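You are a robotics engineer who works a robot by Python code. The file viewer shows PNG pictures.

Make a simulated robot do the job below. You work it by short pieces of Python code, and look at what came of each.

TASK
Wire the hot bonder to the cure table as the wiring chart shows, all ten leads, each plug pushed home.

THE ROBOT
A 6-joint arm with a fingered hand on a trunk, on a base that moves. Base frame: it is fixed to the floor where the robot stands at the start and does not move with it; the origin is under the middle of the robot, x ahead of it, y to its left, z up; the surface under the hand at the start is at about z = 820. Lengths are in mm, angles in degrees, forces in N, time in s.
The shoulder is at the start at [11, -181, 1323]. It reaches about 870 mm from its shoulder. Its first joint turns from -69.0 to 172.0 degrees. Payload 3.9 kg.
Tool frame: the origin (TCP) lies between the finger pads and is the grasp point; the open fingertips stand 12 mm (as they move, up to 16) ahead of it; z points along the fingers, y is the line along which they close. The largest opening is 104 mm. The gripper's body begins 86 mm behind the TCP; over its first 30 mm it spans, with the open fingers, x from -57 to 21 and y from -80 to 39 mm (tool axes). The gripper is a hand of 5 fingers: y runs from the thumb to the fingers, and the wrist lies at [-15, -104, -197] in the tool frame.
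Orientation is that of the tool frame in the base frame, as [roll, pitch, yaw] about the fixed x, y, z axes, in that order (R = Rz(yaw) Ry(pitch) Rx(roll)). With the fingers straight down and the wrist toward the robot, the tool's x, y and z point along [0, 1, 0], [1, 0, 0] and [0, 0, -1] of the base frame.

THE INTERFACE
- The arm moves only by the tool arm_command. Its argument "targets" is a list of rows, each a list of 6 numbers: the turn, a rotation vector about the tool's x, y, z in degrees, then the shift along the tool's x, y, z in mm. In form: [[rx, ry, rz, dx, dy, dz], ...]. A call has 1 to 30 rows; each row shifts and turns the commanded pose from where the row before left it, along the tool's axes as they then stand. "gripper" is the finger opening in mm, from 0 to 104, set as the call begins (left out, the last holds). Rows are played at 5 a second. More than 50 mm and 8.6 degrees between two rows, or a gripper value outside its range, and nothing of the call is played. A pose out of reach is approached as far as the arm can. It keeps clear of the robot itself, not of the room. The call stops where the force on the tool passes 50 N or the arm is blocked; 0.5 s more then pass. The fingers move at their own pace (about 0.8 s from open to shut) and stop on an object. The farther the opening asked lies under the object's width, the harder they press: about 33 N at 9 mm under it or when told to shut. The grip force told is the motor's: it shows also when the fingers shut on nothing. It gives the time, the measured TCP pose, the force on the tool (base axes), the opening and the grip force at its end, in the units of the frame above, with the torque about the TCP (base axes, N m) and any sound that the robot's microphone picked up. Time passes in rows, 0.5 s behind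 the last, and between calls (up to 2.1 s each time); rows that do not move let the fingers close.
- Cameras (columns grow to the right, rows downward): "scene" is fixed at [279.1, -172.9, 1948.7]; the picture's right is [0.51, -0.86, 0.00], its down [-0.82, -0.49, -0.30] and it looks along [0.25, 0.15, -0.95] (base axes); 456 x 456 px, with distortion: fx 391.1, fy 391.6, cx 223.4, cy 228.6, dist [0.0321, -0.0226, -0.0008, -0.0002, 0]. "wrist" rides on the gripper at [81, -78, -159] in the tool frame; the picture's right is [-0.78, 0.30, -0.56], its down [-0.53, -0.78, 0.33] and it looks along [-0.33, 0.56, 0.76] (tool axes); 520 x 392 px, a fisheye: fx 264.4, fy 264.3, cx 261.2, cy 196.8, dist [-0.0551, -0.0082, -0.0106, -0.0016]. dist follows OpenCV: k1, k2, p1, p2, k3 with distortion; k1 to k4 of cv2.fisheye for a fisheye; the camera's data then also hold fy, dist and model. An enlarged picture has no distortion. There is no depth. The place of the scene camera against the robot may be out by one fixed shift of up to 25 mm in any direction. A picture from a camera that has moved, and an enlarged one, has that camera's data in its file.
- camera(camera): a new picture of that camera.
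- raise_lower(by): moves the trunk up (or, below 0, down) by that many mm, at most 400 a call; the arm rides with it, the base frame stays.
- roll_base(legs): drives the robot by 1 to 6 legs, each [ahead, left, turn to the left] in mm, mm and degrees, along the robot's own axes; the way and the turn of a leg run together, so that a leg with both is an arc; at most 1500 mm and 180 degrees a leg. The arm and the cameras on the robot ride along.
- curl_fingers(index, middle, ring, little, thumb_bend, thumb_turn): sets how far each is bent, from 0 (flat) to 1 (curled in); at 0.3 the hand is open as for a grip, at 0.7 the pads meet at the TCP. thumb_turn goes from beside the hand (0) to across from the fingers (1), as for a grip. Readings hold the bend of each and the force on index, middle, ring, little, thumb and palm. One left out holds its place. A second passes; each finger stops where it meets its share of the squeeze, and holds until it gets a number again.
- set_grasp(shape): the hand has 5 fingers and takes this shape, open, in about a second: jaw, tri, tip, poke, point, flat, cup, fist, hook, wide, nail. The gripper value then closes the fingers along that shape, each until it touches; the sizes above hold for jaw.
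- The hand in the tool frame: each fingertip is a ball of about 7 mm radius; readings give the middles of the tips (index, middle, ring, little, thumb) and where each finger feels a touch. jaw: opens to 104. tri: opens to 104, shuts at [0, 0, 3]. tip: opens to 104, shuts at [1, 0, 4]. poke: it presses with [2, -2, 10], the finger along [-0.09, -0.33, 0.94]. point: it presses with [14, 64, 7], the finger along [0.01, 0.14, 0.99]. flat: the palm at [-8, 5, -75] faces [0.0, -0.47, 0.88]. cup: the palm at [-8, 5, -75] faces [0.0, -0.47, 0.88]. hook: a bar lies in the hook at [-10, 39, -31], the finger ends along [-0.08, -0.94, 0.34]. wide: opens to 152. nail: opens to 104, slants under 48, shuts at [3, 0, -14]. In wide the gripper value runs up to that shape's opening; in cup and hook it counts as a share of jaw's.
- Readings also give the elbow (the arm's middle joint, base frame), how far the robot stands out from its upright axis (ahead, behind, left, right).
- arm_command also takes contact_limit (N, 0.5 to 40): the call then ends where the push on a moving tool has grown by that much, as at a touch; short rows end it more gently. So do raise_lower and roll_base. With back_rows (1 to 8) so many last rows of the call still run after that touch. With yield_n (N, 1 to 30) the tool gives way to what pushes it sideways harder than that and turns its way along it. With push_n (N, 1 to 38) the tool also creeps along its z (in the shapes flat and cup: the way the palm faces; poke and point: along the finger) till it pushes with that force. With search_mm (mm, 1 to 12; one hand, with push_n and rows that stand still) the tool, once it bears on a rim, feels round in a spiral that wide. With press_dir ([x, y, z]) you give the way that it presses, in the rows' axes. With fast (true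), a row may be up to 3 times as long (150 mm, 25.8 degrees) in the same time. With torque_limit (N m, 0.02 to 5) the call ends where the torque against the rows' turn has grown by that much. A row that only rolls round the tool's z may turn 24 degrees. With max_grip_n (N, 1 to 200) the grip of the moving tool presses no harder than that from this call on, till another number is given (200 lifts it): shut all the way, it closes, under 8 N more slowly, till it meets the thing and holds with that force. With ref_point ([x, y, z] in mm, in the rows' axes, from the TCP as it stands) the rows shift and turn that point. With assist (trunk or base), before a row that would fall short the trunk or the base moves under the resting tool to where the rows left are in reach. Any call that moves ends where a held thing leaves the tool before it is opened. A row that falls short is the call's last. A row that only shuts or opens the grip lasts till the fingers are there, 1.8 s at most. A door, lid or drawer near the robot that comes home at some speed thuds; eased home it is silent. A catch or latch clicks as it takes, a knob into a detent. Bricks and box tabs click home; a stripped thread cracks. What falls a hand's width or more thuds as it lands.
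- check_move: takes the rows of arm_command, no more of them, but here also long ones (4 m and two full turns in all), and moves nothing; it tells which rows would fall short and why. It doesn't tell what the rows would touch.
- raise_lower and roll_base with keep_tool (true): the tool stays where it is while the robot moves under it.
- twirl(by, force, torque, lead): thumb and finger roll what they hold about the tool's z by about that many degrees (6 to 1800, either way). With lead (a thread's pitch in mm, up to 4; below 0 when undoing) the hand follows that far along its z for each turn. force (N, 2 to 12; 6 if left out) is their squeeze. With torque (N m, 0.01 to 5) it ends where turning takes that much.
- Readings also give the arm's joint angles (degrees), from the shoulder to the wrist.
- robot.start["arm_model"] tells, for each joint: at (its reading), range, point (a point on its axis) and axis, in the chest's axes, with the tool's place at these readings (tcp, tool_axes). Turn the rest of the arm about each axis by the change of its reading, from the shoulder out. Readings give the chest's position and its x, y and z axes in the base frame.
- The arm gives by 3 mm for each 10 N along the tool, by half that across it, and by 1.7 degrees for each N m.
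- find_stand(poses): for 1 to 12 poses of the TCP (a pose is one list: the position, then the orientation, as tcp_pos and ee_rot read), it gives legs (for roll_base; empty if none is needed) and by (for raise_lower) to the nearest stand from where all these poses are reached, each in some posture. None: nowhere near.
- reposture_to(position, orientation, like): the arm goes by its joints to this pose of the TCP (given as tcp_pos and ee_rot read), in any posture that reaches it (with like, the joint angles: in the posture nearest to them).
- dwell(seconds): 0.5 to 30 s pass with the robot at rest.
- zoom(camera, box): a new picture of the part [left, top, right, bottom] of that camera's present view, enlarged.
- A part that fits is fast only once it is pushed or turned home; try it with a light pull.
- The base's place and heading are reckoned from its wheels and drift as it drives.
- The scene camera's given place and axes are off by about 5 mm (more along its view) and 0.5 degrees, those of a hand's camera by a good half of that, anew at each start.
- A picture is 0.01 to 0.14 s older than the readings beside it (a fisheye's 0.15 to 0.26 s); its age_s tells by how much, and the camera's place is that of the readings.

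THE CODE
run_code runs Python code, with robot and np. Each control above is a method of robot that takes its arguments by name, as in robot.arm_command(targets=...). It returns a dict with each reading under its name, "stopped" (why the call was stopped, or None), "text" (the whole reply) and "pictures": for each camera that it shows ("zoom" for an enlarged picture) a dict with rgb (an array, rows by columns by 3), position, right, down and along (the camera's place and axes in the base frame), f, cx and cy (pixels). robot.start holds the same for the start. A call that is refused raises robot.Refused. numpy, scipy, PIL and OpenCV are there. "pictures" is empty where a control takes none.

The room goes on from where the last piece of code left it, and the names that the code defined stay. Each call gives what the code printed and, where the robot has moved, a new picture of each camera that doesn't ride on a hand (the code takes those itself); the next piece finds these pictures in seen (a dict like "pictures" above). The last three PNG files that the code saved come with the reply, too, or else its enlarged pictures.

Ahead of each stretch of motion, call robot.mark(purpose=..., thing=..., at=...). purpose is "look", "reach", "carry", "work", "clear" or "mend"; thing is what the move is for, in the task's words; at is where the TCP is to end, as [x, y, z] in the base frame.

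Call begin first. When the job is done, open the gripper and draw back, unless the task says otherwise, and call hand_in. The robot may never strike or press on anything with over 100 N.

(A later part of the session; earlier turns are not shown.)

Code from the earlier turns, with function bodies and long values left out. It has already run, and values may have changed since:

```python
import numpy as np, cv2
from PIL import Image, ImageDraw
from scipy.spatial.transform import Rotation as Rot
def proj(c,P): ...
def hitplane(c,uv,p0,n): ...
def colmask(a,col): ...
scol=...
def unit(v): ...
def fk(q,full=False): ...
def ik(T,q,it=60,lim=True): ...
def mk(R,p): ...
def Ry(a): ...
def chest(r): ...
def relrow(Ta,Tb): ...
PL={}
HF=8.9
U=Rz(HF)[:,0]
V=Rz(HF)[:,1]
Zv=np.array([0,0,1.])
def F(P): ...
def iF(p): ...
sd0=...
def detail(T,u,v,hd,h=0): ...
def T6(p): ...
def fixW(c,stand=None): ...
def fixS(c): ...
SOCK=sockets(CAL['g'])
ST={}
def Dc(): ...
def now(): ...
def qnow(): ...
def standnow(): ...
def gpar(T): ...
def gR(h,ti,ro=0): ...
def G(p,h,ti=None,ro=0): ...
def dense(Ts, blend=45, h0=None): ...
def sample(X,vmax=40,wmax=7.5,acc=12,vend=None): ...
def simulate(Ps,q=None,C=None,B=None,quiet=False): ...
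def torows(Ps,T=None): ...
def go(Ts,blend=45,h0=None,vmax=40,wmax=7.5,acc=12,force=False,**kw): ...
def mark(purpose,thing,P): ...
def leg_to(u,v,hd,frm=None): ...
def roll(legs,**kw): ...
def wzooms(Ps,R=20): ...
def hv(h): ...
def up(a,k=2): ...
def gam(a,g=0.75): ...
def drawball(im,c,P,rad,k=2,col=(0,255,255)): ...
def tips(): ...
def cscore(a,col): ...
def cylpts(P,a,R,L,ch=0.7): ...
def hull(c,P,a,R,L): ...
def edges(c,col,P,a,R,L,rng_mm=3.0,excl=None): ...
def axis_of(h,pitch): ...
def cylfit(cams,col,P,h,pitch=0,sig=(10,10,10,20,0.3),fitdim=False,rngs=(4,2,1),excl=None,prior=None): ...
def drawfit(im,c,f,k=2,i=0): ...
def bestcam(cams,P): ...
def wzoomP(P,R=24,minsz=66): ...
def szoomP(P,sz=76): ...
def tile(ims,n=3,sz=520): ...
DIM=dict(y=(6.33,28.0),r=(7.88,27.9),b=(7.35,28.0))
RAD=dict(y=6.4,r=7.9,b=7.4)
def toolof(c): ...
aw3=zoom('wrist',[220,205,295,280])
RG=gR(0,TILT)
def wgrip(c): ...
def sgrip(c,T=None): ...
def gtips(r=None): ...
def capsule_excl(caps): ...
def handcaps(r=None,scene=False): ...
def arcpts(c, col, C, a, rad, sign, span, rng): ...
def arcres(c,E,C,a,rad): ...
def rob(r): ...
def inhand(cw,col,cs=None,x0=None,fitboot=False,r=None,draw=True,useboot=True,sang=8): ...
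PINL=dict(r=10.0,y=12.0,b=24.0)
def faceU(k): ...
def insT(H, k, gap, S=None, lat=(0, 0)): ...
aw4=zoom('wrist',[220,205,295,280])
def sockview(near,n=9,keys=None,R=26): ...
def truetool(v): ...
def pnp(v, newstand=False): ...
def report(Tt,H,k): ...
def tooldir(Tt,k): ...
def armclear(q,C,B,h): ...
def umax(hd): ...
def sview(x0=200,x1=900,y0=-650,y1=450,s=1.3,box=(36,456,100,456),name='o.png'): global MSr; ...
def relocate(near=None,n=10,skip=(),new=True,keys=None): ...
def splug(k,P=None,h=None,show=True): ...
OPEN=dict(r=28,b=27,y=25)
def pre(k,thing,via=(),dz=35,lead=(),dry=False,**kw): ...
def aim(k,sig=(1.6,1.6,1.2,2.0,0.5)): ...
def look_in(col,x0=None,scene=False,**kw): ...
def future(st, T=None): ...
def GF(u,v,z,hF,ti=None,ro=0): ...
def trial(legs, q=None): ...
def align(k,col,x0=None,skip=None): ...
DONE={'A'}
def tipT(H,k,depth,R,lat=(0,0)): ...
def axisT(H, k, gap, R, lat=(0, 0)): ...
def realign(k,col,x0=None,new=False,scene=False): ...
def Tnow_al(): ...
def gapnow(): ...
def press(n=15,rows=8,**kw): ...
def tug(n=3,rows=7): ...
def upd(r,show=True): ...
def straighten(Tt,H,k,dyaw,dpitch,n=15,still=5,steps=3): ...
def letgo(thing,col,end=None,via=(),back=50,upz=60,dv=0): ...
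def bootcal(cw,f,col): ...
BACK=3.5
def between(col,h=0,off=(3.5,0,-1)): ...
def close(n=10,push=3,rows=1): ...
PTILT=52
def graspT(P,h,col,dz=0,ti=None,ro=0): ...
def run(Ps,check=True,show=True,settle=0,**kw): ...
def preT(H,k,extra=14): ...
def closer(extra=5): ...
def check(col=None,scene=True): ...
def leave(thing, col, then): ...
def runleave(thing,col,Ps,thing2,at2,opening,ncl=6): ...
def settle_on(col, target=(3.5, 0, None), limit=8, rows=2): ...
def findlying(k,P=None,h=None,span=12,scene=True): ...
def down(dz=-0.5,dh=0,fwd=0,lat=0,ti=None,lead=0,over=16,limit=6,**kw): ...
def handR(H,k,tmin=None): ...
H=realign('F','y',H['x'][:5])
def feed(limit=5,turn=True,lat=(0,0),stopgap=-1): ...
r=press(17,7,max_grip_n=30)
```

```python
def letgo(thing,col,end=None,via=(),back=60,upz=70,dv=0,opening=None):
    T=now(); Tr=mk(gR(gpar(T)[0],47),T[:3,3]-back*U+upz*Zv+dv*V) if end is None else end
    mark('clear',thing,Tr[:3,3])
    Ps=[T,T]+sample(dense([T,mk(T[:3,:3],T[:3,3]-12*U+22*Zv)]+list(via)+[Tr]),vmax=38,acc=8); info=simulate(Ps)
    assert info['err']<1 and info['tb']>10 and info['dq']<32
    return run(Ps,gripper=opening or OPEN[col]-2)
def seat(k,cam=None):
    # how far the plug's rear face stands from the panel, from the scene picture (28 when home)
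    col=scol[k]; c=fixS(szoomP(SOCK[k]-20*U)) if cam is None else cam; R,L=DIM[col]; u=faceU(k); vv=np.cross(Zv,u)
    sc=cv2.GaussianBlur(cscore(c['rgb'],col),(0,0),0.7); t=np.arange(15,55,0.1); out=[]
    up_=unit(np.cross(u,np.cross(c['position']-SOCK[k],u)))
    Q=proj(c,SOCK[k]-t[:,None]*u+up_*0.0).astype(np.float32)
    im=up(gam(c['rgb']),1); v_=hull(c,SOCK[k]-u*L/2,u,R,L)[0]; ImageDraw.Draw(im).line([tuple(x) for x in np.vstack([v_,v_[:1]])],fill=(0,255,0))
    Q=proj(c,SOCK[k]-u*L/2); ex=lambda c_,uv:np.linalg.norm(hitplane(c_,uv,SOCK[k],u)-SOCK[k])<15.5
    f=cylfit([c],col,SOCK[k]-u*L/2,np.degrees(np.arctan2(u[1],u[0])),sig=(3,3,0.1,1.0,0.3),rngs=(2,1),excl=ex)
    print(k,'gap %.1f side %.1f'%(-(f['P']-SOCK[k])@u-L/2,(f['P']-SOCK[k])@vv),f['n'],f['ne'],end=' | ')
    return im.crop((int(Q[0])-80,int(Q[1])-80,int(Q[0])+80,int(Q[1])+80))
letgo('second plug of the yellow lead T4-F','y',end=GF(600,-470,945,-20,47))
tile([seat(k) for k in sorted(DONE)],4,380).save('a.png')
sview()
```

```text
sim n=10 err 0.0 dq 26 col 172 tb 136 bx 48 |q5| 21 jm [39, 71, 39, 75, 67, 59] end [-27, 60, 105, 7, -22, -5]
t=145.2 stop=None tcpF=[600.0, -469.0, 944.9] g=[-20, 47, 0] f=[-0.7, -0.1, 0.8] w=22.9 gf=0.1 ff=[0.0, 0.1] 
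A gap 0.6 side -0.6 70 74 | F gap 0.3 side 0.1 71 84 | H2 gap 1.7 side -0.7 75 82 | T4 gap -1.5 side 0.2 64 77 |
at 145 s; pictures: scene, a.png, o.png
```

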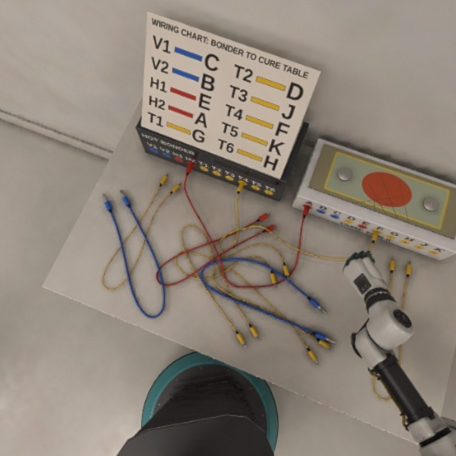

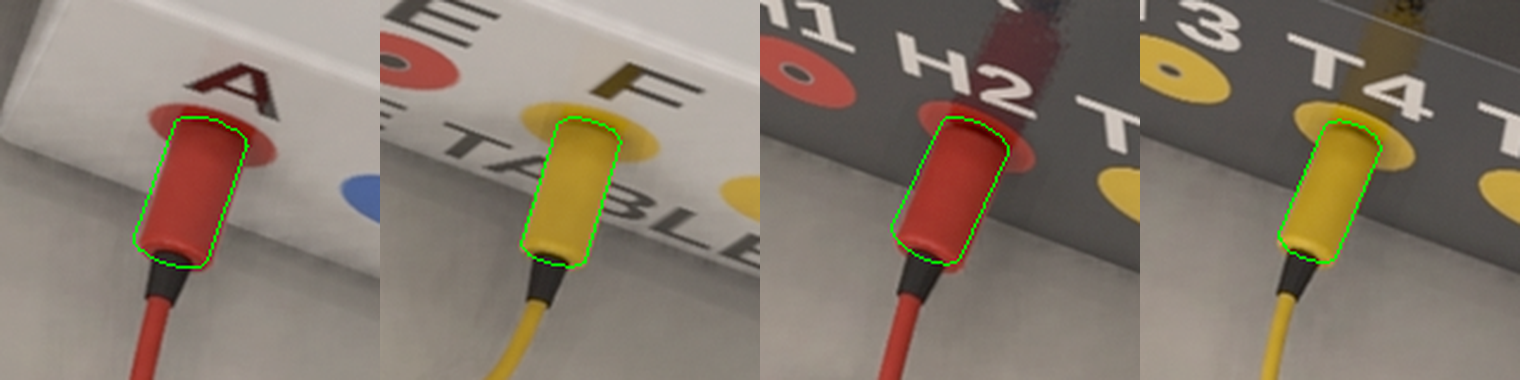

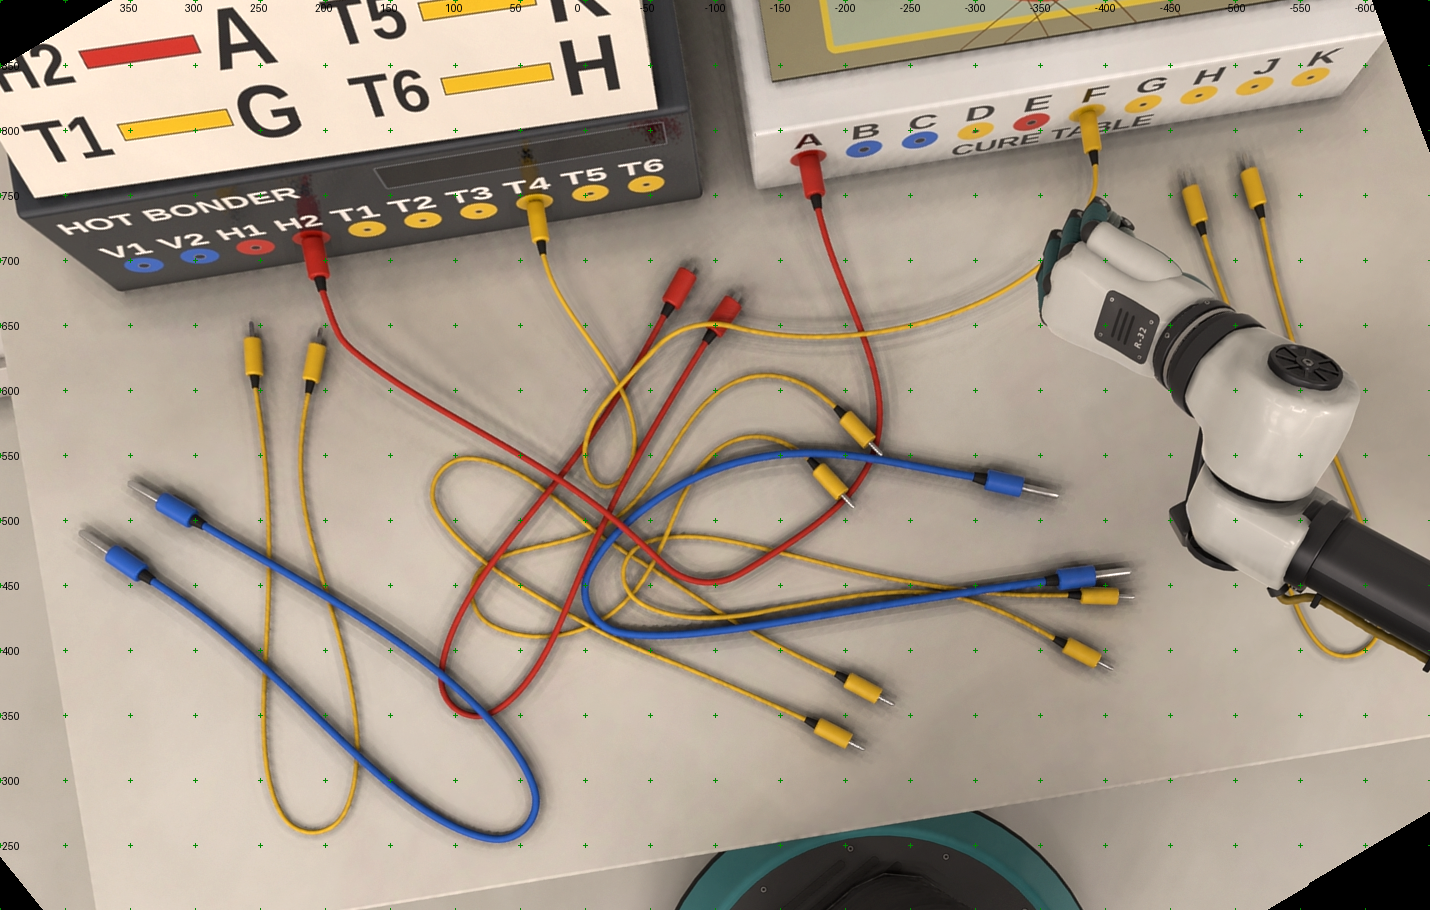

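```python
def cordpts(cams,col,u0,u1,v0,v1,z0=820,z1=885,step=1.5,thr=25):
    g=np.stack(np.meshgrid(np.arange(u0,u1,step),np.arange(v0,v1,step),np.arange(z0,z1,step),indexing='ij'),-1).reshape(-1,3); P=iF(g); ok=np.ones(len(g),bool)
    for c in cams:
        m=(colmask(c['rgb'],col)).astype(np.uint8); uv=np.round(proj(c,P)).astype(int); Hh,Ww=m.shape
        ins_=(uv[:,0]>=0)&(uv[:,0]<Ww)&(uv[:,1]>=0)&(uv[:,1]<Hh); o=np.zeros(len(g),bool); o[ins_]=m[uv[ins_,1],uv[ins_,0]]>0; ok&=o
    return g[ok]
Tt=relocate(new=False,skip=DONE)
ims=[splug(k) for k in ('r1a','r1b')]
P=PL['r1b'][0]; cw=fixW(wzoomP(P,R=90)); cs=fixS(szoomP(P))
g=cordpts([cw,cs],'y',590,670,-260,-130,step=1.0)
for v_ in range(-260,-130,10):
    m=(np.abs(g[:,1]-v_)<1.1)
    if m.any(): print(v_,g[m].mean(0),g[m].std(0))
tile([up(gam(cw['rgb'])),up(gam(cs['rgb']))],2,780).save('a.png')
for st in [(-27,-200,40),(-27,-160,40),(-27,-130,37)]:
    print(st,'r1b',detail(graspT(*PL['r1b'],'r',ti=50),*st),'| E',detail(G(SOCK['E']-20*U,HF,47),*st))
```

```text
pnp e [-0.06, 0.47, -0.34, 0.12, -0.03, -0.24] drift change [-0.01, -0.06, 0.01] worst 0.9 n 8
E:(0.1,0.2) r13.6 n90; D:(-0.0,0.3) r13.5 n90; G:(0.1,-0.3) r13.6 n90; C:(-0.2,0.5) r13.5 n90; H:(0.1,-0.6) r13.6 n90; B:(-0.4,0.7) r13.5 n90; J:(-0.1,-0.8) r13.6 n90; K:(-0.3,-1.0) r13.6 n90; 
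pnp e [-0.07, 0.5, -0.36, 0.12, -0.03, -0.23] drift change [-0.01, -0.07, 0.01] worst 0.8 n 8
r1a F [ 658.5 -176.4  828.1] hF -38.1 inl 106 120 moved 0.2
r1b F [ 635.6 -209.8  828.1] hF -44.0 inl 51 60 moved 5.6
-260 [ 602.9 -259.5  845.4] [1.9 0.5 3.1]
-250 [ 604.7 -249.9  846. ] [2.  0.8 3.4]
-240 [ 607.1 -240.   846.8] [2.4 0.8 4.4]
-230 [ 610.5 -230.   847. ] [2.7 0.8 5.2]
-220 [ 614.2 -220.   847. ] [2.5 0.8 4.9]
-210 [ 618.2 -210.   846.3] [2.5 0.8 4.3]
-200 [ 621.7 -200.   845.4] [1.8 0.8 2.8]
-190 [ 622.8 -190.   845.1] [1.6 0.8 1.9]
-180 [ 622.5 -180.   844.8] [1.5 0.8 1.6]
-170 [ 620.2 -170.   845. ] [2.5 0.8 5.7]
-160 [ 611. -160.  859.] [ 6.   0.8 17.1]
-150 [ 606.2 -150.   853.6] [ 4.7  0.8 12.3]
-140 [ 600.4 -140.   847.5] [2.9 0.8 6.9]
(-27, -200, 40) r1b m 6 q [5, 10, 75, -40, -37, -1] col 25 tb 27 bx 129 | E m 22 q [-5, 62, 57, 128, -36, -136] col 198 tb 115 bx 49
(-27, -160, 40) r1b m 6 q [1, 15, 78, -35, -36, -1] col 46 tb 27 bx 129 | E m 22 q [-1, 62, 46, 132, -44, -145] col 199 tb 115 bx 49
(-27, -130, 37) r1b m 7 q [1, 16, 78, -32, -34, -4] col 49 tb 28 bx 129 | E m 13 q [16, 58, 31, 120, -55, -149] col 194 tb 115 bx 49
at 145 s; pictures: a.png
```

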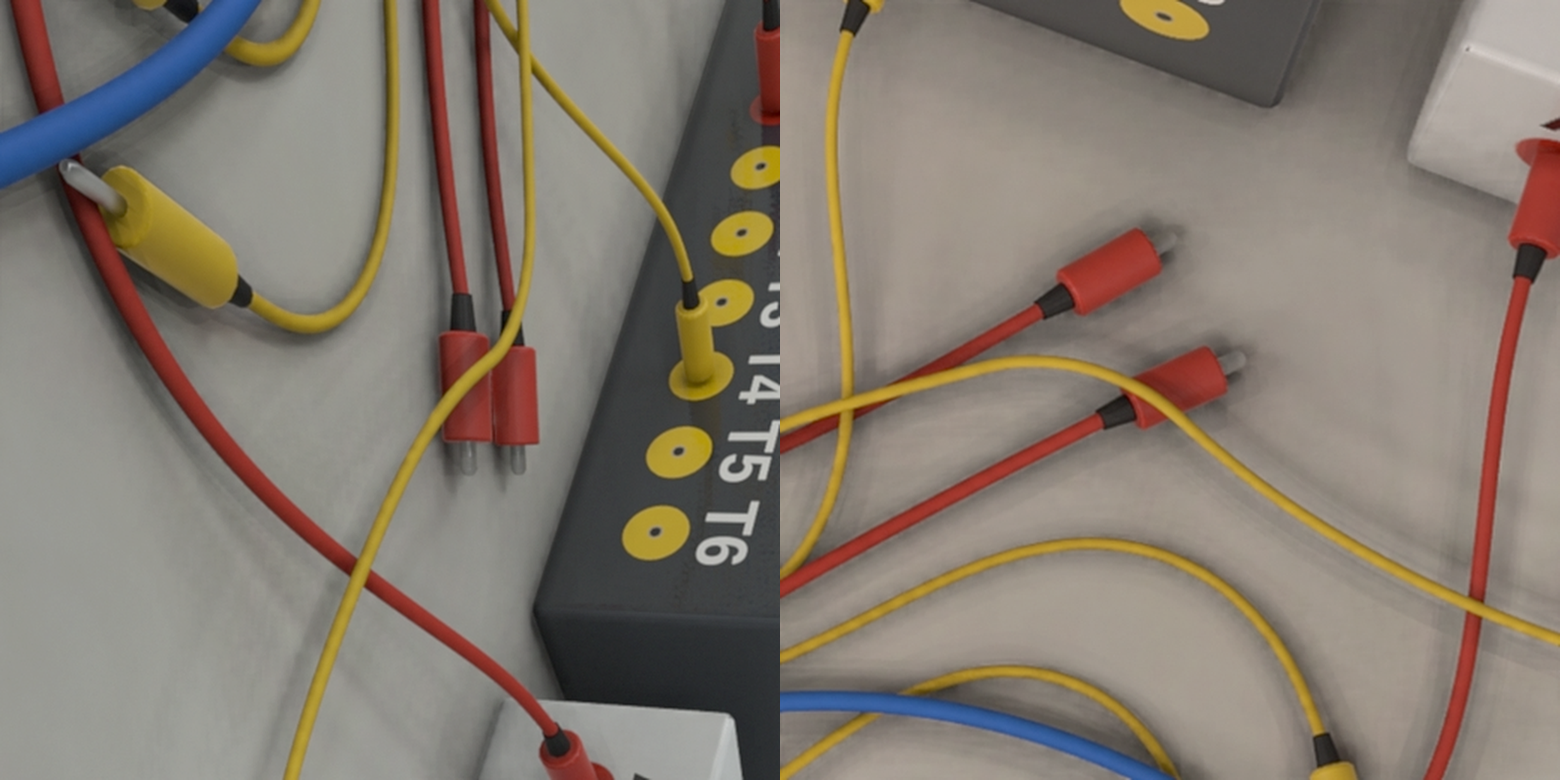

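```python
PL['r1b']=(iF([631.1,-206.4,828.1]),HF-39.8); PL['r1a']=(iF([658.6,-176.4,828.1]),HF-39.5)
P,h=PL['r1b']; M_=(-28,-175,40)
Hr=dict(h=3,pitch=2,a=axis_of(3,2),front=np.array([20.5,1,-3.]),col='r')
for ro in (0,-12):
    ST['roll']=ro
    trial([('base',M_),('arm',[graspT(P+14*hv(h),h,'r',75,48),graspT(P+14*hv(h),h,'r',35,48),graspT(P,h,'r',0,48)]),('arm',[GF(640,-215,880,-40,47),GF(635,-330,900,-35,47,ro),GF(645,-440,885,-10,45,ro),preT(Hr,'E',11)])])
```

```text
base: tcp [ 624. -286.  945.] [-12.  47.   0.]
sim n=9 err 0.0 dq 10 col 41 tb 35 bx 116 |q5| 23 jm [38, 36, 38, 131, 66, 153] end [3, 13, 78, -33, -38, -4]
sim n=12 err 22.9 dq 31 col 41 tb 35 bx 69 |q5| 3 jm [29, 36, 41, 129, 69, 149] end [-10, 56, 43, -35, 42, 21]
  base: tcp [ 624. -286.  945.] [-12.  47.   0.]
sim n=9 err 0.0 dq 10 col 41 tb 35 bx 116 |q5| 23 jm [38, 36, 38, 131, 66, 153] end [3, 13, 78, -33, -38, -4]
sim n=12 err 0.0 dq 52 col 41 tb 35 bx 70 |q5| 5 jm [28, 36, 46, 61, 63, 65] end [-20, 69, 76, 103, -20, -107]
at 145 s; pictures: none, as the robot has not moved
```

```python
for ro,re in ((-25,-12),(-35,-15)):
    ST['roll']=re
    trial([('base',M_),('arm',[graspT(P+14*hv(h),h,'r',75,48),graspT(P+14*hv(h),h,'r',35,48),graspT(P,h,'r',0,48)]),('arm',[GF(640,-215,880,-40,47),GF(635,-300,900,-35,45,ro),GF(645,-420,890,-12,45,ro),preT(Hr,'E',11)])])
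```

```text
base: tcp [ 624. -286.  945.] [-12.  47.   0.]
sim n=9 err 0.0 dq 10 col 41 tb 35 bx 116 |q5| 23 jm [38, 36, 38, 131, 66, 153] end [3, 13, 78, -33, -38, -4]
sim n=13 err 0.0 dq 25 col 41 tb 35 bx 70 |q5| 16 jm [37, 36, 47, 61, 47, 65] end [-20, 69, 76, 103, -20, -107]
  base: tcp [ 624. -286.  945.] [-12.  47.   0.]
sim n=9 err 0.0 dq 10 col 41 tb 35 bx 116 |q5| 23 jm [38, 36, 38, 131, 66, 153] end [3, 13, 78, -33, -38, -4]
sim n=15 err 0.0 dq 18 col 41 tb 35 bx 70 |q5| 19 jm [41, 36, 49, 74, 39, 76] end [-21, 67, 78, 90, -20, -96]
at 145 s; pictures: none, as the robot has not moved
```

```python
th='first plug of the red lead H1-E'
mark('reach',th,graspT(P,h,'r',0,48)[:3,3])
roll([leg_to(*M_)]); Tt=relocate(skip=DONE); print(standnow())
go([graspT(P+14*hv(h),h,'r',80,48),graspT(P+14*hv(h),h,'r',36,48)],gripper=28,settle=1)
i1=aim('r1b'); w=robot.camera(camera='wrist')['pictures']['wrist']; tile([i1,up(gam(w['rgb']))],2,780).save('a.png')
```

```text
t=147.0 stop=None tcpF=[624.0, -285.6, 944.6] g=[-11, 47, 0] f=[-0.0, 0.5, -0.2] w=22.9 gf=0.0 ff=[0.0, 0.0] 
stand [ -27.  -180.4   40. ]
pnp e [0.17, 0.02, -0.04, -0.02, -0.02, -0.07] drift change [0.26, 4.07, 0.1] worst 0.3 n 8
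B:(0.2,-0.2) r13.6 n90; C:(0.2,-0.3) r13.6 n90; T6:(0.1,-0.0) r13.6 n90; D:(0.1,-0.4) r13.6 n90; T5:(0.2,0.0) r13.6 n90; E:(0.1,-0.5) r13.6 n90; T3:(0.2,0.1) r13.6 n80; T2:(0.2,0.2) r13.6 n90; 
pnp e [0.17, 0.03, -0.05, -0.02, -0.02, -0.07] drift change [0.0, 0.02, -0.0] worst 0.3 n 8
[ -26.1 -176.4   40.1]
sim n=8 err 0.0 dq 10 col 52 tb 73 bx 116 |q5| 22 jm [38, 40, 38, 139, 65, 154] end [3, 17, 85, -25, -43, -9]
t=149.5 stop=None tcpF=[637.9, -211.5, 866.2] g=[-40, 48, 0] f=[0.4, 0.0, 0.2] w=28.3 gf=0.1 ff=[0.0, 0.1] 
aim r1b dP [1.9, 2.9, 0.0] dh -3.4 pitch -0.5 inl 89 96
at 150 s; pictures: scene, a.png
```

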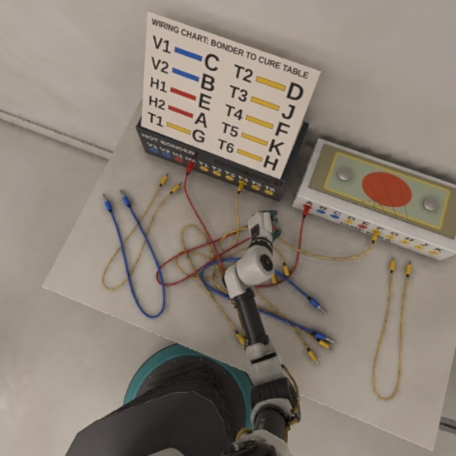

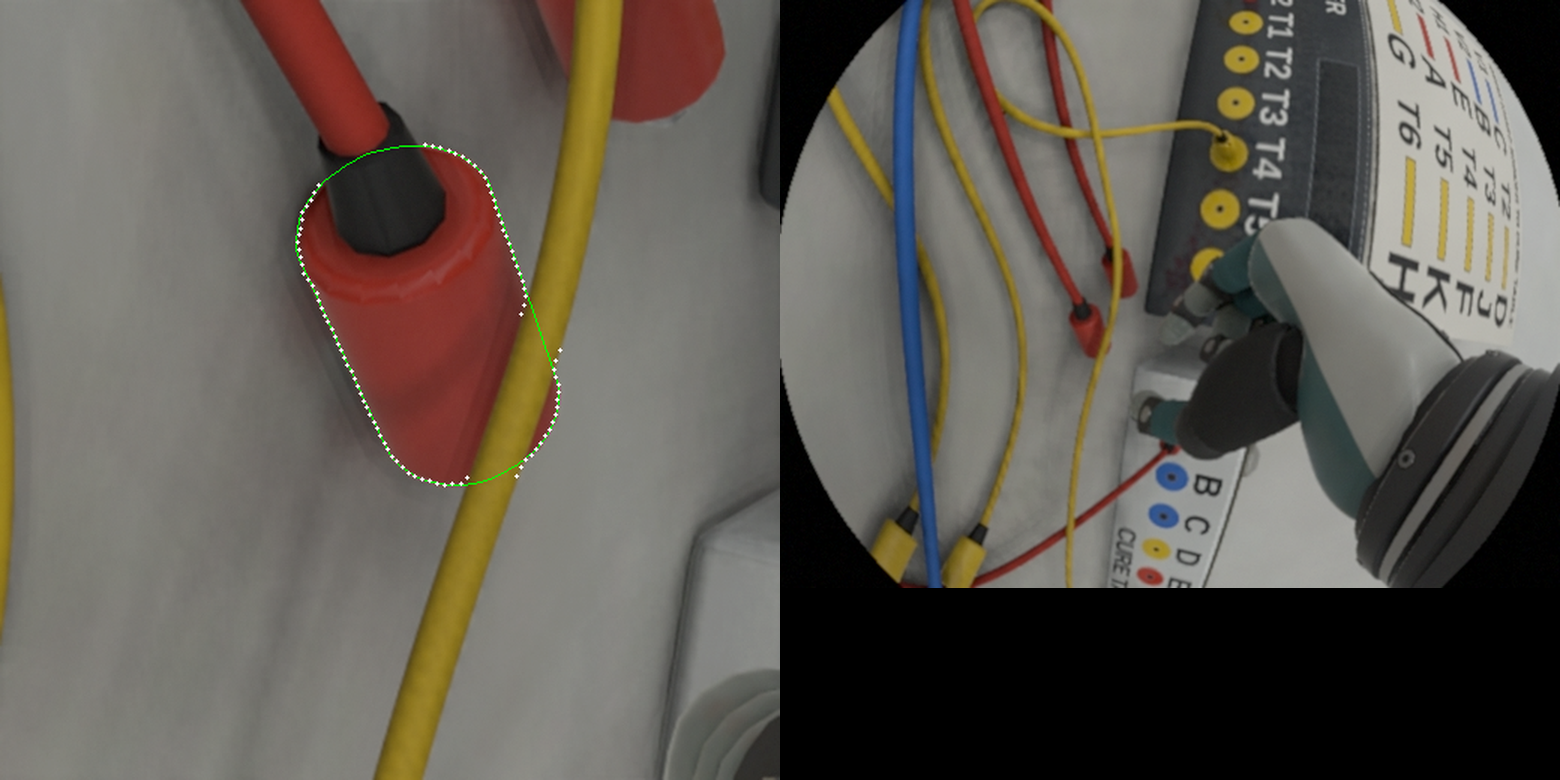

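```python
def down(dz=-0.5,dh=0,fwd=0,lat=0,ti=None,lead=0,over=16,limit=6,slide=0,**kw):
    ti=PTILT if ti is None else ti
    k,f,Tt,c=ST['aim']; h=f['h']+dh; Tg=graspT(f['P']+fwd*hv(h)+lat*hv(h+90),h,k[0],dz,ti)
    W_=[mk(Tg[:3,:3],Tg[:3,3]+over*Zv+slide*hv(h))]+([mk(Tg[:3,:3],Tg[:3,3]+5*Zv+slide*hv(h)),mk(Tg[:3,:3],Tg[:3,3]+3*Zv)] if slide else [])
    Ps=[Tt]*lead+sample(dense([Tt]+W_+[Tg],blend=min(8,over/2)),vmax=12 if not slide else 7,acc=6); info=simulate(Ps,quiet=True); assert info['err']<1
    r=upd(robot.arm_command(targets=torows(Ps,Tt),contact_limit=limit,**kw)); ST['ti']=ti
    im=between(k[0],-dh,[BACK-fwd,-lat,-max(0.5,7.8-RAD[k[0]])])
    g=ST['down']; gt=gtips(); d=Ry(ti-47)@(g['P']-(gt[0]+gt[4])/2)
    ST['ok']=bool(g['n']>50 and abs(d[1])<3 and d[2]>-2.3 and 0.5<d[0]<6.5); print('ok',ST['ok']); return im
i1=down(dz=0,ti=48,slide=13); i1.resize((800,800),Image.LANCZOS).save('a.png')
```

```text
t=151.8 stop=None tcpF=[627.8, -199.0, 830.0] g=[-43, 48, 0] f=[-0.6, -0.2, 1.4] w=28.4 gf=0.0 ff=[1.4, 0.1] 
plug from between the tips [4.1, 1.6, -0.6] h -0.7 inl 81 82 tips [[-3.9, 19.4, 0.8], [-4.3, -22.6, 0.5]] [[3.5, 21.8, 11.5], None, None, None, None]
ok True
at 152 s; pictures: scene, a.png
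```

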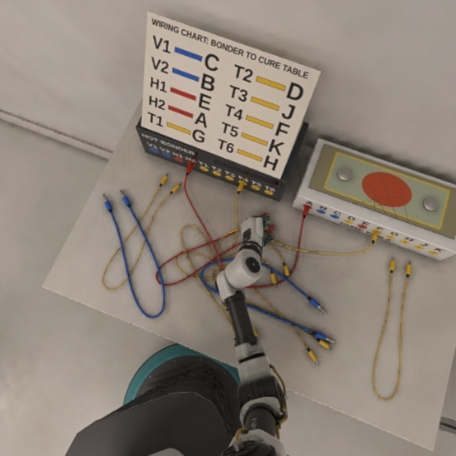

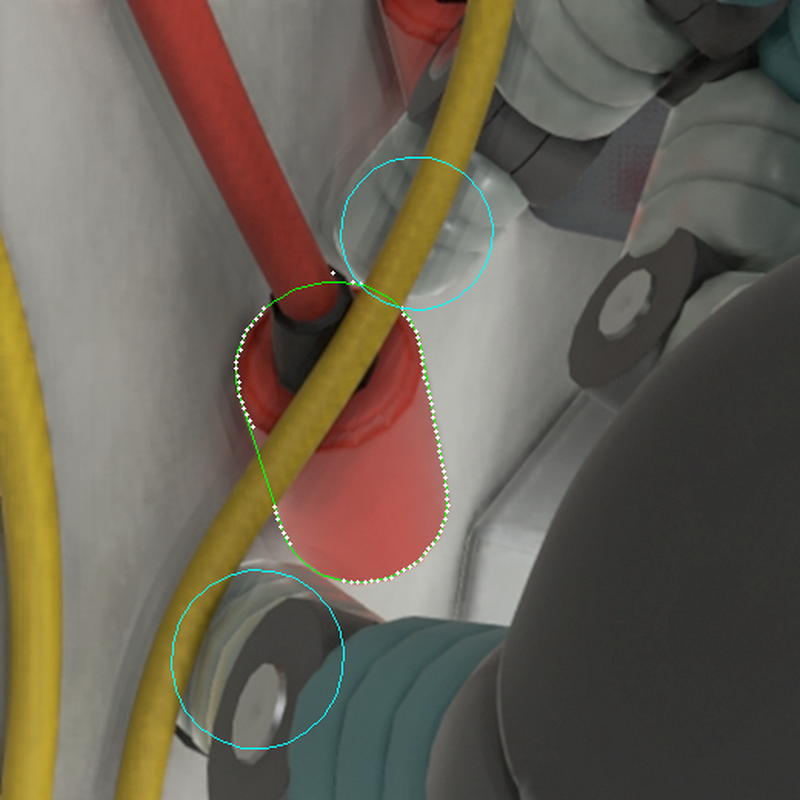

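```python
close(14,0,2)
ST['roll']=0; T=now(); p=F(T[:3,3])
mark('carry','first plug of the red lead, to socket E',preT(Hr,'E')[:3,3])
r=go([GF(p[0]+4,p[1]-4,p[2]+14,-43,48),GF(655,-235,868,-42,47,-10),GF(648,-300,888,-35,45,-33),GF(648,-400,884,-15,45,-30),preT(Hr,'E',16)],vmax=30,acc=6,blend=30,settle=2)
H=realign('E','r'); tile(H['im']+[up(gam(szoomP(SOCK['E'])['rgb']))],2,780).save('a.png')
```

```text
t=152.8 stop=None tcpF=[628.3, -198.9, 830.5] g=[-43, 48, 0] f=[-0.3, 0.4, 1.7] w=7.2 gf=7.7 ff=[3.7, 1.7] [('mean force', [0.0, 0.2, 2.2])]
sim n=18 err 0.0 dq 47 col 31 tb 33 bx 74 |q5| 9 jm [36, 35, 50, 20, 44, 32] end [-17, 69, 61, 144, -32, -140]
Traceback (most recent call last):
  File "code93", line 5, in <module>
    r=go([GF(p[0]+4,p[1]-4,p[2]+14,-43,48),GF(655,-235,868,-42,47,-10),GF(648,-300,888,-35,45,-33),GF(648,-400,884,-15,45,-30),preT(Hr,'E',16)],vmax=30,acc=6,blend=30,settle=2)
RuntimeError: path not good
at 153 s; pictures: scene
```

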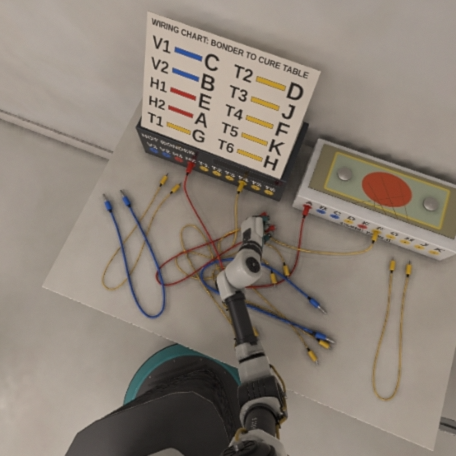

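```python
jp=r'''
def goalq(T,C,qn):
    S=[]
    for s0 in list(sd0)+[qn,[-10,60,60,130,-35,-140]]:
        q,e=ik(np.linalg.inv(C)@T,np.array(s0,float))
        if e<0.2 and q[4]<0 and q[1]<110: S.append(q)
    return min(S,key=lambda q:np.abs(q-qn).sum())
def posik(p,q):
    q=q.copy()
    for i in range(30):
        Tc,ax,pt=fk(q,True); e=p-Tc[:3,3]
        if np.linalg.norm(e)<0.02: break
        Jm=np.cross(ax[:3],Tc[:3,3]-pt[:3]).T; q[:3]+=np.clip(np.degrees(Jm.T@np.linalg.solve(Jm@Jm.T+np.eye(3),e)),-10,10)
    return q
def jdense(Ta,qa,vias,Tb,C,blend=45,q5lim=-24):
    # positions along the polyline, wrist joints blended from the start to the goal
    qb=goalq(Tb,C,qa); Ci=np.linalg.inv(C)
    X=dense([mk(Ta[:3,:3],p) for p in [Ta[:3,3]]+list(vias)+[Tb[:3,3]]],blend)[:,:3]; s=np.r_[0,np.cumsum(np.linalg.norm(np.diff(X,axis=0),axis=1))]; out=[]; q=qa.copy()
    for t in np.linspace(0,1,41):
        p=np.array([np.interp(t*s[-1],s,X[:,j]) for j in range(3)]); q[3:]=qa[3:]+(qb[3:]-qa[3:])*t
        q=posik((Ci@np.r_[p,1])[:3],q); out.append(C@fk(q))
    return out,qb
def tsample(Ts,q0,C,vmax=40,wmax=7.5,jmax=12,acc=10):
    # time a dense list of poses, with limits on shift, turn and joint step
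    Ci=np.linalg.inv(C); D=[Ts[0]]
    for A,B in zip(Ts[:-1],Ts[1:]):
        row=np.array(relrow(A,B)); n=int(max(1,np.linalg.norm(row[3:])/6,np.linalg.norm(row[:3])/1.5))
        D+=[A@T6(np.r_[row[3:],row[:3]]*(i+1)/n) for i in range(n)]
    q=q0; Q=[]
    for T in D: q,e=ik(Ci@T,q); Q.append(q)
    L=[max(np.linalg.norm(r_[3:]),np.linalg.norm(r_[:3])*vmax/wmax,np.abs(b-a).max()*vmax/jmax)+1e-6 for r_,a,b in zip((np.array(relrow(A,B)) for A,B in zip(D[:-1],D[1:])),Q[:-1],Q[1:])]
    s=np.r_[0,np.cumsum(L)]; n=1
    while True:
        w=np.minimum(np.minimum(acc*(np.arange(n)+1),acc*(n-np.arange(n))*0.75),vmax)
        if w.sum()>=s[-1]: break
        n+=1
    out=[]
    for x in np.cumsum(w)/w.sum()*s[-1]:
        i=min(np.searchsorted(s,x-1e-9)-1,len(D)-2); i=max(i,0); row=np.array(relrow(D[i],D[i+1])); out.append(D[i]@T6(np.r_[row[3:],row[:3]]*(x-s[i])/(s[i+1]-s[i])))
    return out
def cart(Ts,blend=45): return [mk(gR(*y[3:]),y[:3]) for y in dense(Ts,blend)]
def route(pre_,vias,post,T=None,q=None,C=None,B=None,blend=30,**kw):
    # straight-tool moves through pre_, a joint-blended stretch over vias to post[0], then on through post
    T=now() if T is None else T; q=qnow() if q is None else q; C=Dc()@chest(ST['r']) if C is None else C
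    D=cart([T]+list(pre_),blend) if pre_ else [T]; qa=q
    for P in D: qa,e=ik(np.linalg.inv(C)@P,qa)
    Jd,qb=jdense(D[-1],qa,vias,post[0],C); D=D+Jd[1:]+(cart(list(post),blend)[1:] if len(post)>1 else [])
    Ps=tsample(D,q,C,**kw); info=simulate(Ps,q,C,B); g=np.array([gpar(P) for P in Ps])
    cam=min((P@np.array([85,-85,-168,1.]))[2] for P in Ps)
    print('   tilt %.0f..%.0f roll %.0f..%.0f head %.0f..%.0f cam z %.0f'%(g[:,1].min(),g[:,1].max(),g[:,2].min(),g[:,2].max(),g[:,0].min()-HF,g[:,0].max()-HF,cam))
    return Ps,info
def good(info): return info['err']<1 and info['tb']>5 and info['bx']>5 and info['dq']<30
'''
open('jp.py','w').write(jp); exec(jp)
T=now(); p=F(T[:3,3])
Ps,info=route([GF(p[0]+4,p[1]-4,p[2]+14,-43,48),GF(655,-235,870,-42,47)],[iF([648,-300,890]),iF([648,-400,886])],[preT(Hr,'E',40),preT(Hr,'E',14)],vmax=35,acc=7)
for P_ in Ps[::2]: print(F(P_[:3,3]).round(),(gpar(P_)-[HF,0,0]).round())
```

```text
sim n=24 err 0.0 dq 12 col 31 tb 33 bx 72 |q5| 28 jm [40, 35, 47, 4, 71, 22] end [-16, 69, 61, 142, -32, -140]
   tilt 36..48 roll -18..0 head -43..15 cam z 886
[ 630. -201.  837.] [-43.  48.   0.]
[ 645. -221.  859.] [-42.  47.  -0.]
[ 653. -252.  875.] [-33.  46.  -3.]
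[ 651. -277.  883.] [-19.  46.  -8.]
[ 649. -303.  887.] [ -6.  44. -14.]
[ 648. -332.  889.] [  7.  39. -18.]
[ 648. -362.  888.] [ 14.  36. -17.]
[ 649. -391.  885.] [ 15.  36. -13.]
[ 651. -420.  880.] [10. 39. -8.]
[ 655. -446.  872.] [ 2. 43. -2.]
[ 667. -456.  869.] [-2. 45. -0.]
[ 680. -456.  869.] [-2. 45. -0.]
at 153 s; pictures: none, as the robot has not moved
```

```python
ST['roll']=-8
Ps,info=route([GF(p[0]+4,p[1]-4,p[2]+14,-43,48),GF(655,-235,870,-42,47)],[iF([648,-300,890]),iF([648,-400,886])],[preT(Hr,'E',34),preT(Hr,'E',13)],vmax=35,acc=7); assert good(info)
r=run(Ps,settle=2)
H=realign('E','r'); tile(H['im']+[up(gam(szoomP(SOCK['E'])['rgb']))],2,780).save('a.png')
```

```text
sim n=23 err 0.0 dq 12 col 31 tb 33 bx 72 |q5| 17 jm [37, 35, 47, 23, 71, 38] end [-20, 70, 71, 124, -22, -124]
   tilt 39..48 roll -19..0 head -43..13 cam z 886
t=158.6 stop=None tcpF=[682.3, -453.6, 870.6] g=[-2, 45, -8] f=[0.6, 0.5, -0.2] w=2.7 gf=5.6 ff=[8.8, 8.4] [('mean force', [-0.1, 0.4, -0.2])]
pnp e [-0.42, 1.01, -1.11, 0.02, 0.04, 0.04] drift change [-0.01, -0.17, -0.02] worst 0.7 n 6
in hand: P [7.07, -1.75, -4.89] h -2.1+-0.5 pitch 2.0+-0.4 front [21.0, -2.25, -4.41] grip 19.0 mid [2.0, -2.0, -3.5] inl 69/88 (w48 s0 b21 c19) off [0.0, -0.0, 0.0]
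E shoulder [-24.84, -5.02, 0.89] tip [-14.87, -5.78, 0.98] yaw -4.4 pitch 0.5
at 164 s; pictures: scene, a.png
```

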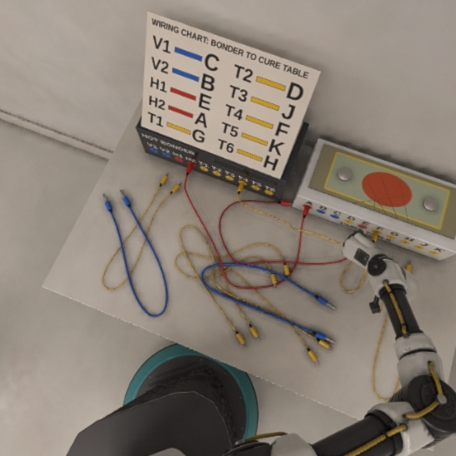

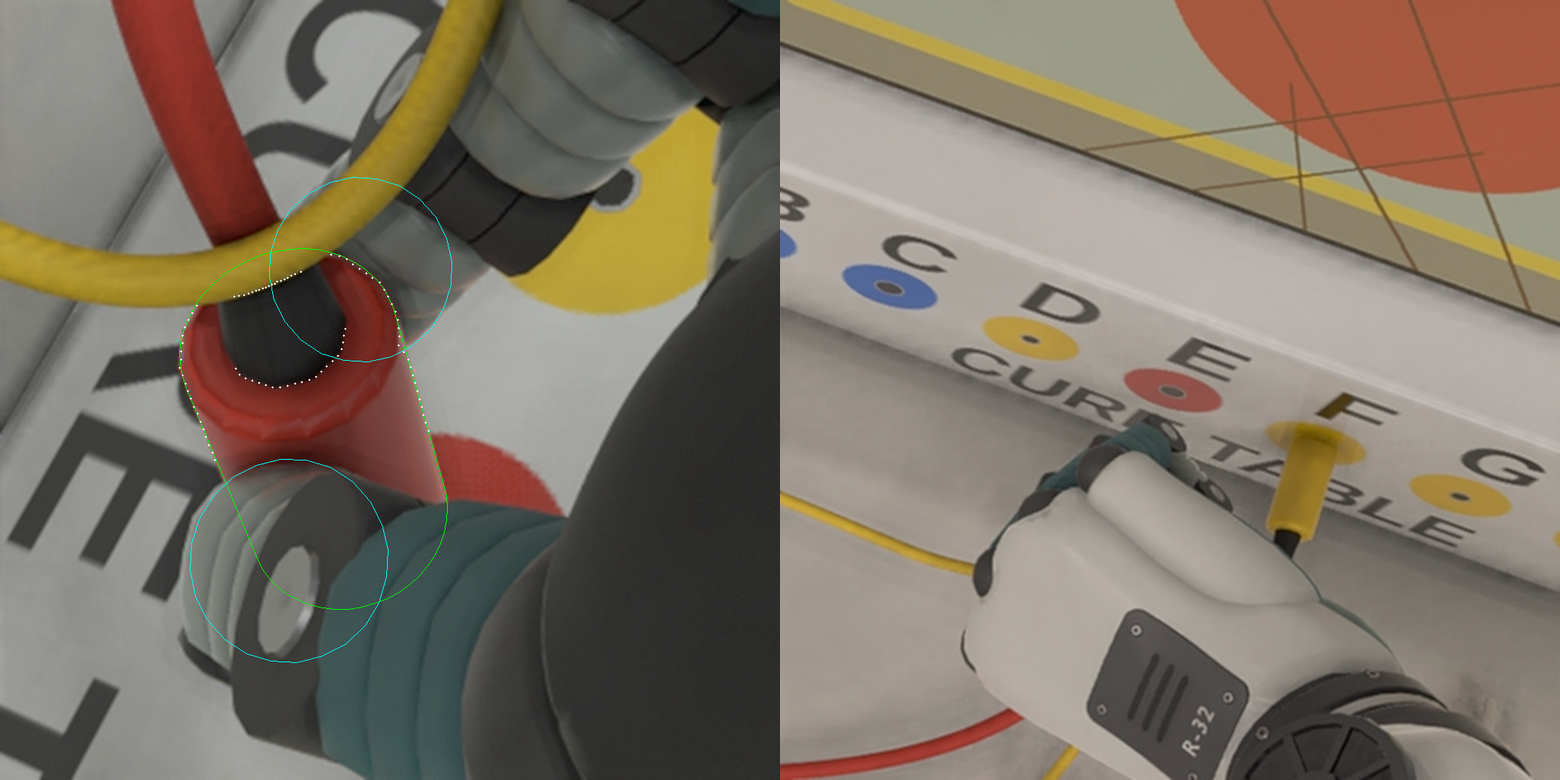

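```python
sview()
w=robot.camera(camera='wrist')['pictures']['wrist']; up(gam(w['rgb'])).save('w.png')
tile([seat(k) for k in sorted(DONE)],4,380).save('a.png')
```

```text
A gap 0.5 side -0.6 70 76 | F gap 0.3 side 0.1 71 84 | H2 gap 1.7 side -0.8 75 81 | T4 gap 1.2 side -0.6 74 86 |
at 165 s; pictures: o.png, w.png, a.png
```

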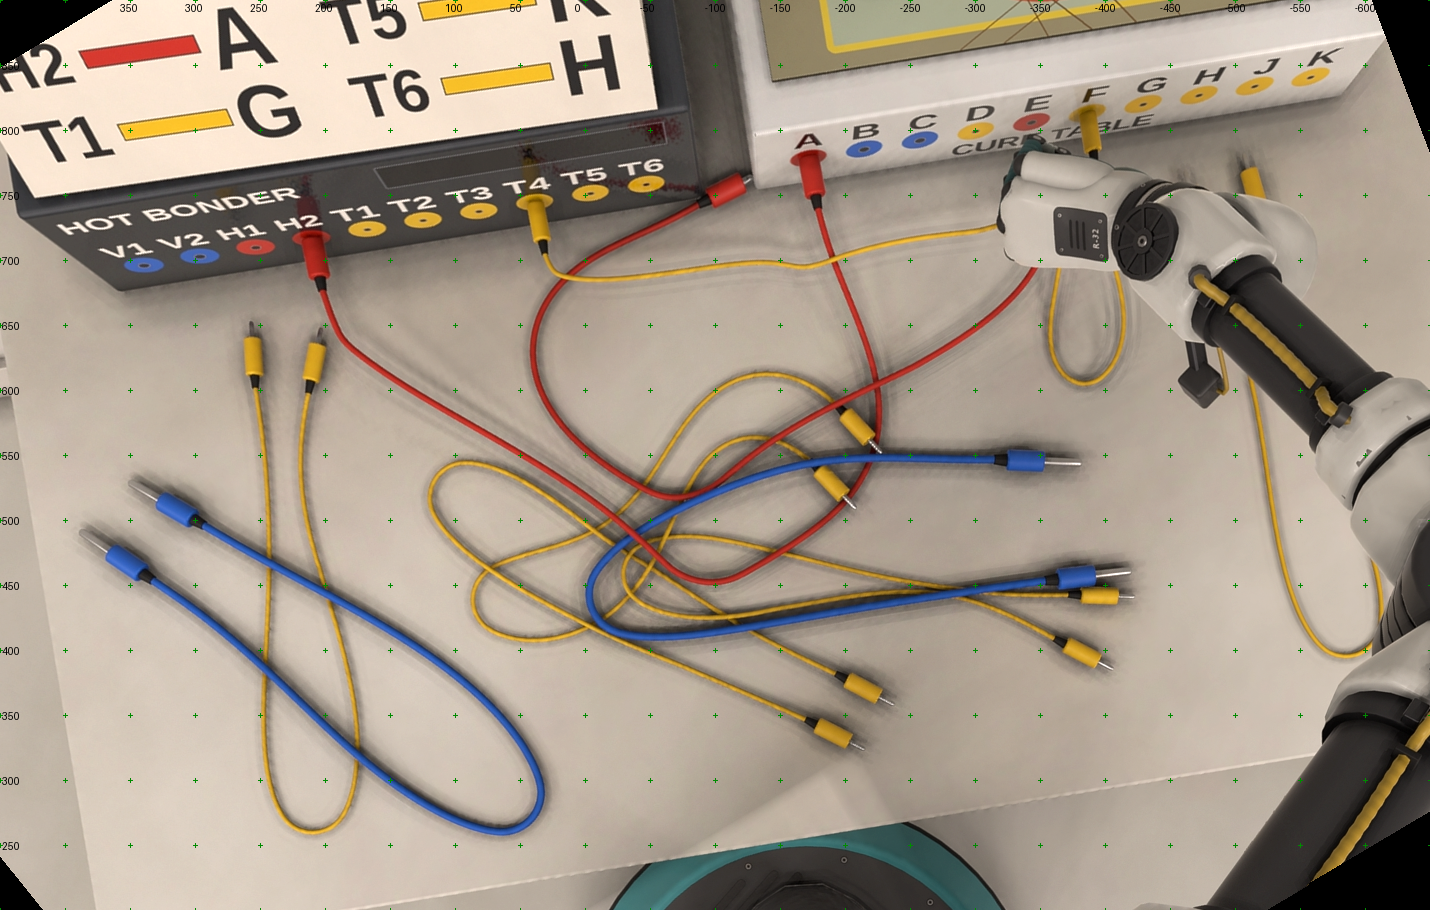

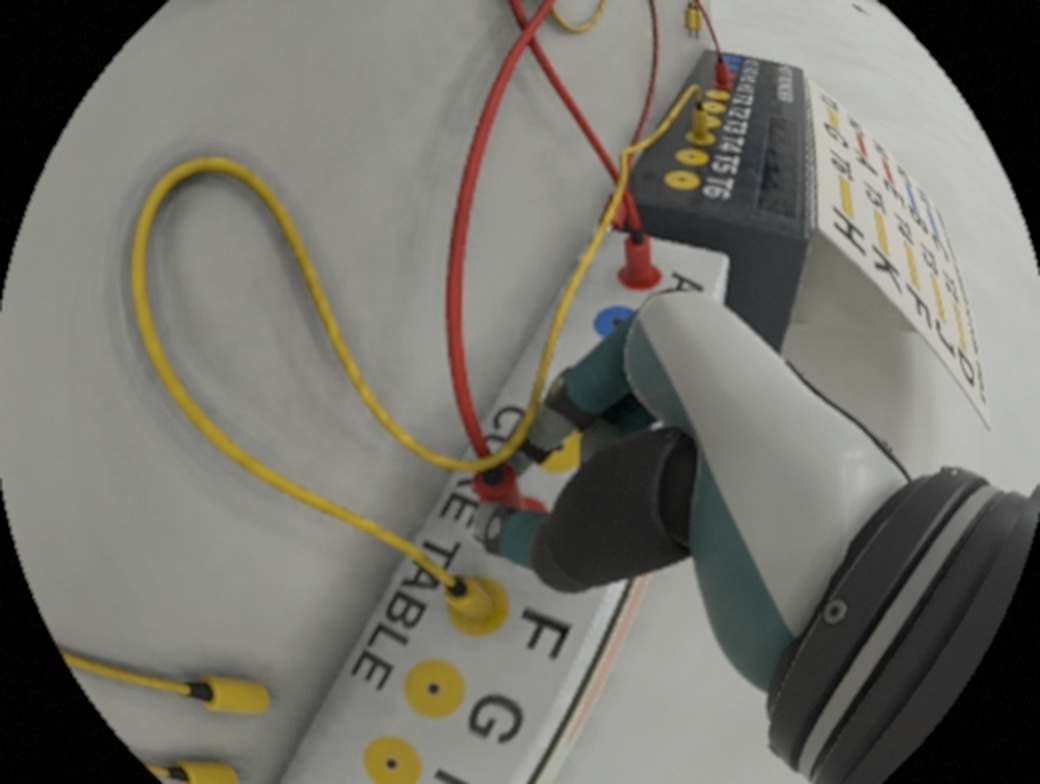

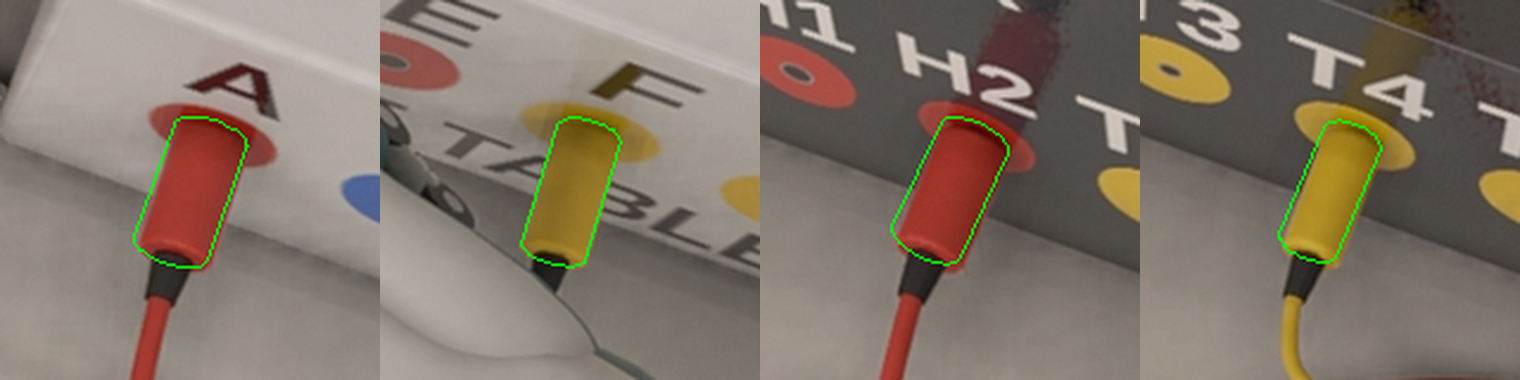

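```python
def rimprof(cw,x,col):
    w=wgrip(cw); R,L=DIM[col]; a=axis_of(x[3],x[4]); C=x[:3]-a*(L/2-0.35); v=w['position']-C; e1=unit(v-a*(v@a)); e2=np.cross(a,e1)
    t=np.arange(R-2.5,R+2.5,0.05); th=np.radians(np.linspace(-60,60,25)); Q=proj(w,C+(np.cos(th)[:,None]*e1+np.sin(th)[:,None]*e2)[:,None]*t[None,:,None]).astype(np.float32)
    return t,cv2.remap(w['rgb'],Q[...,0],Q[...,1],cv2.INTER_CUBIC)
cwE=ST['cw']; xE=H['x'].copy()
Ha=inhand(aw3,'r',None,draw=False,r={'fingertips':[[3.0,12.7,4.3],[0]*3,[0]*3,[0]*3,[0.3,-11.2,1.3]]}); Hb=inhand(aw4,'r',None,draw=False,r={'fingertips':[[2.6,12,4.3],[0]*3,[0]*3,[0]*3,[-0.2,-11.4,1.4]]})
rowsim=[]
for cw_,x_ in ((aw3,Ha['x']),(aw4,Hb['x']),(cwE,xE)):
    t,im=rimprof(cw_,x_,'r'); rowsim.append(cv2.resize(gam(im,0.6),(1000,200),interpolation=cv2.INTER_CUBIC))
im=Image.fromarray(np.vstack(rowsim)); d=ImageDraw.Draw(im)
for i in range(0,1001,100): d.line([i,0,i,8],fill=(0,255,0)); d.line([i,196,i,204],fill=(0,255,0)); d.line([i,396,i,404],fill=(0,255,0))
im.save('a.png')
```

```text
in hand: P [6.88, 1.1, -3.46] h 2.7+-0.4 pitch -0.7+-0.3 front [20.82, 1.76, -3.64] grip 19.9 mid [0.9, 0.8, -3.1] inl 90/99 (w57 s0 b21 c21) off [-0.0, -0.0, -0.0]
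in hand: P [7.57, 0.6, -2.65] h 4.9+-0.4 pitch 2.4+-0.3 front [21.46, 1.78, -2.07] grip 20.3 mid [1.3, 0.3, -2.8] inl 100/104 (w62 s0 b21 c21) off [-0.0, -0.0, -0.0]
at 165 s; pictures: a.png
```

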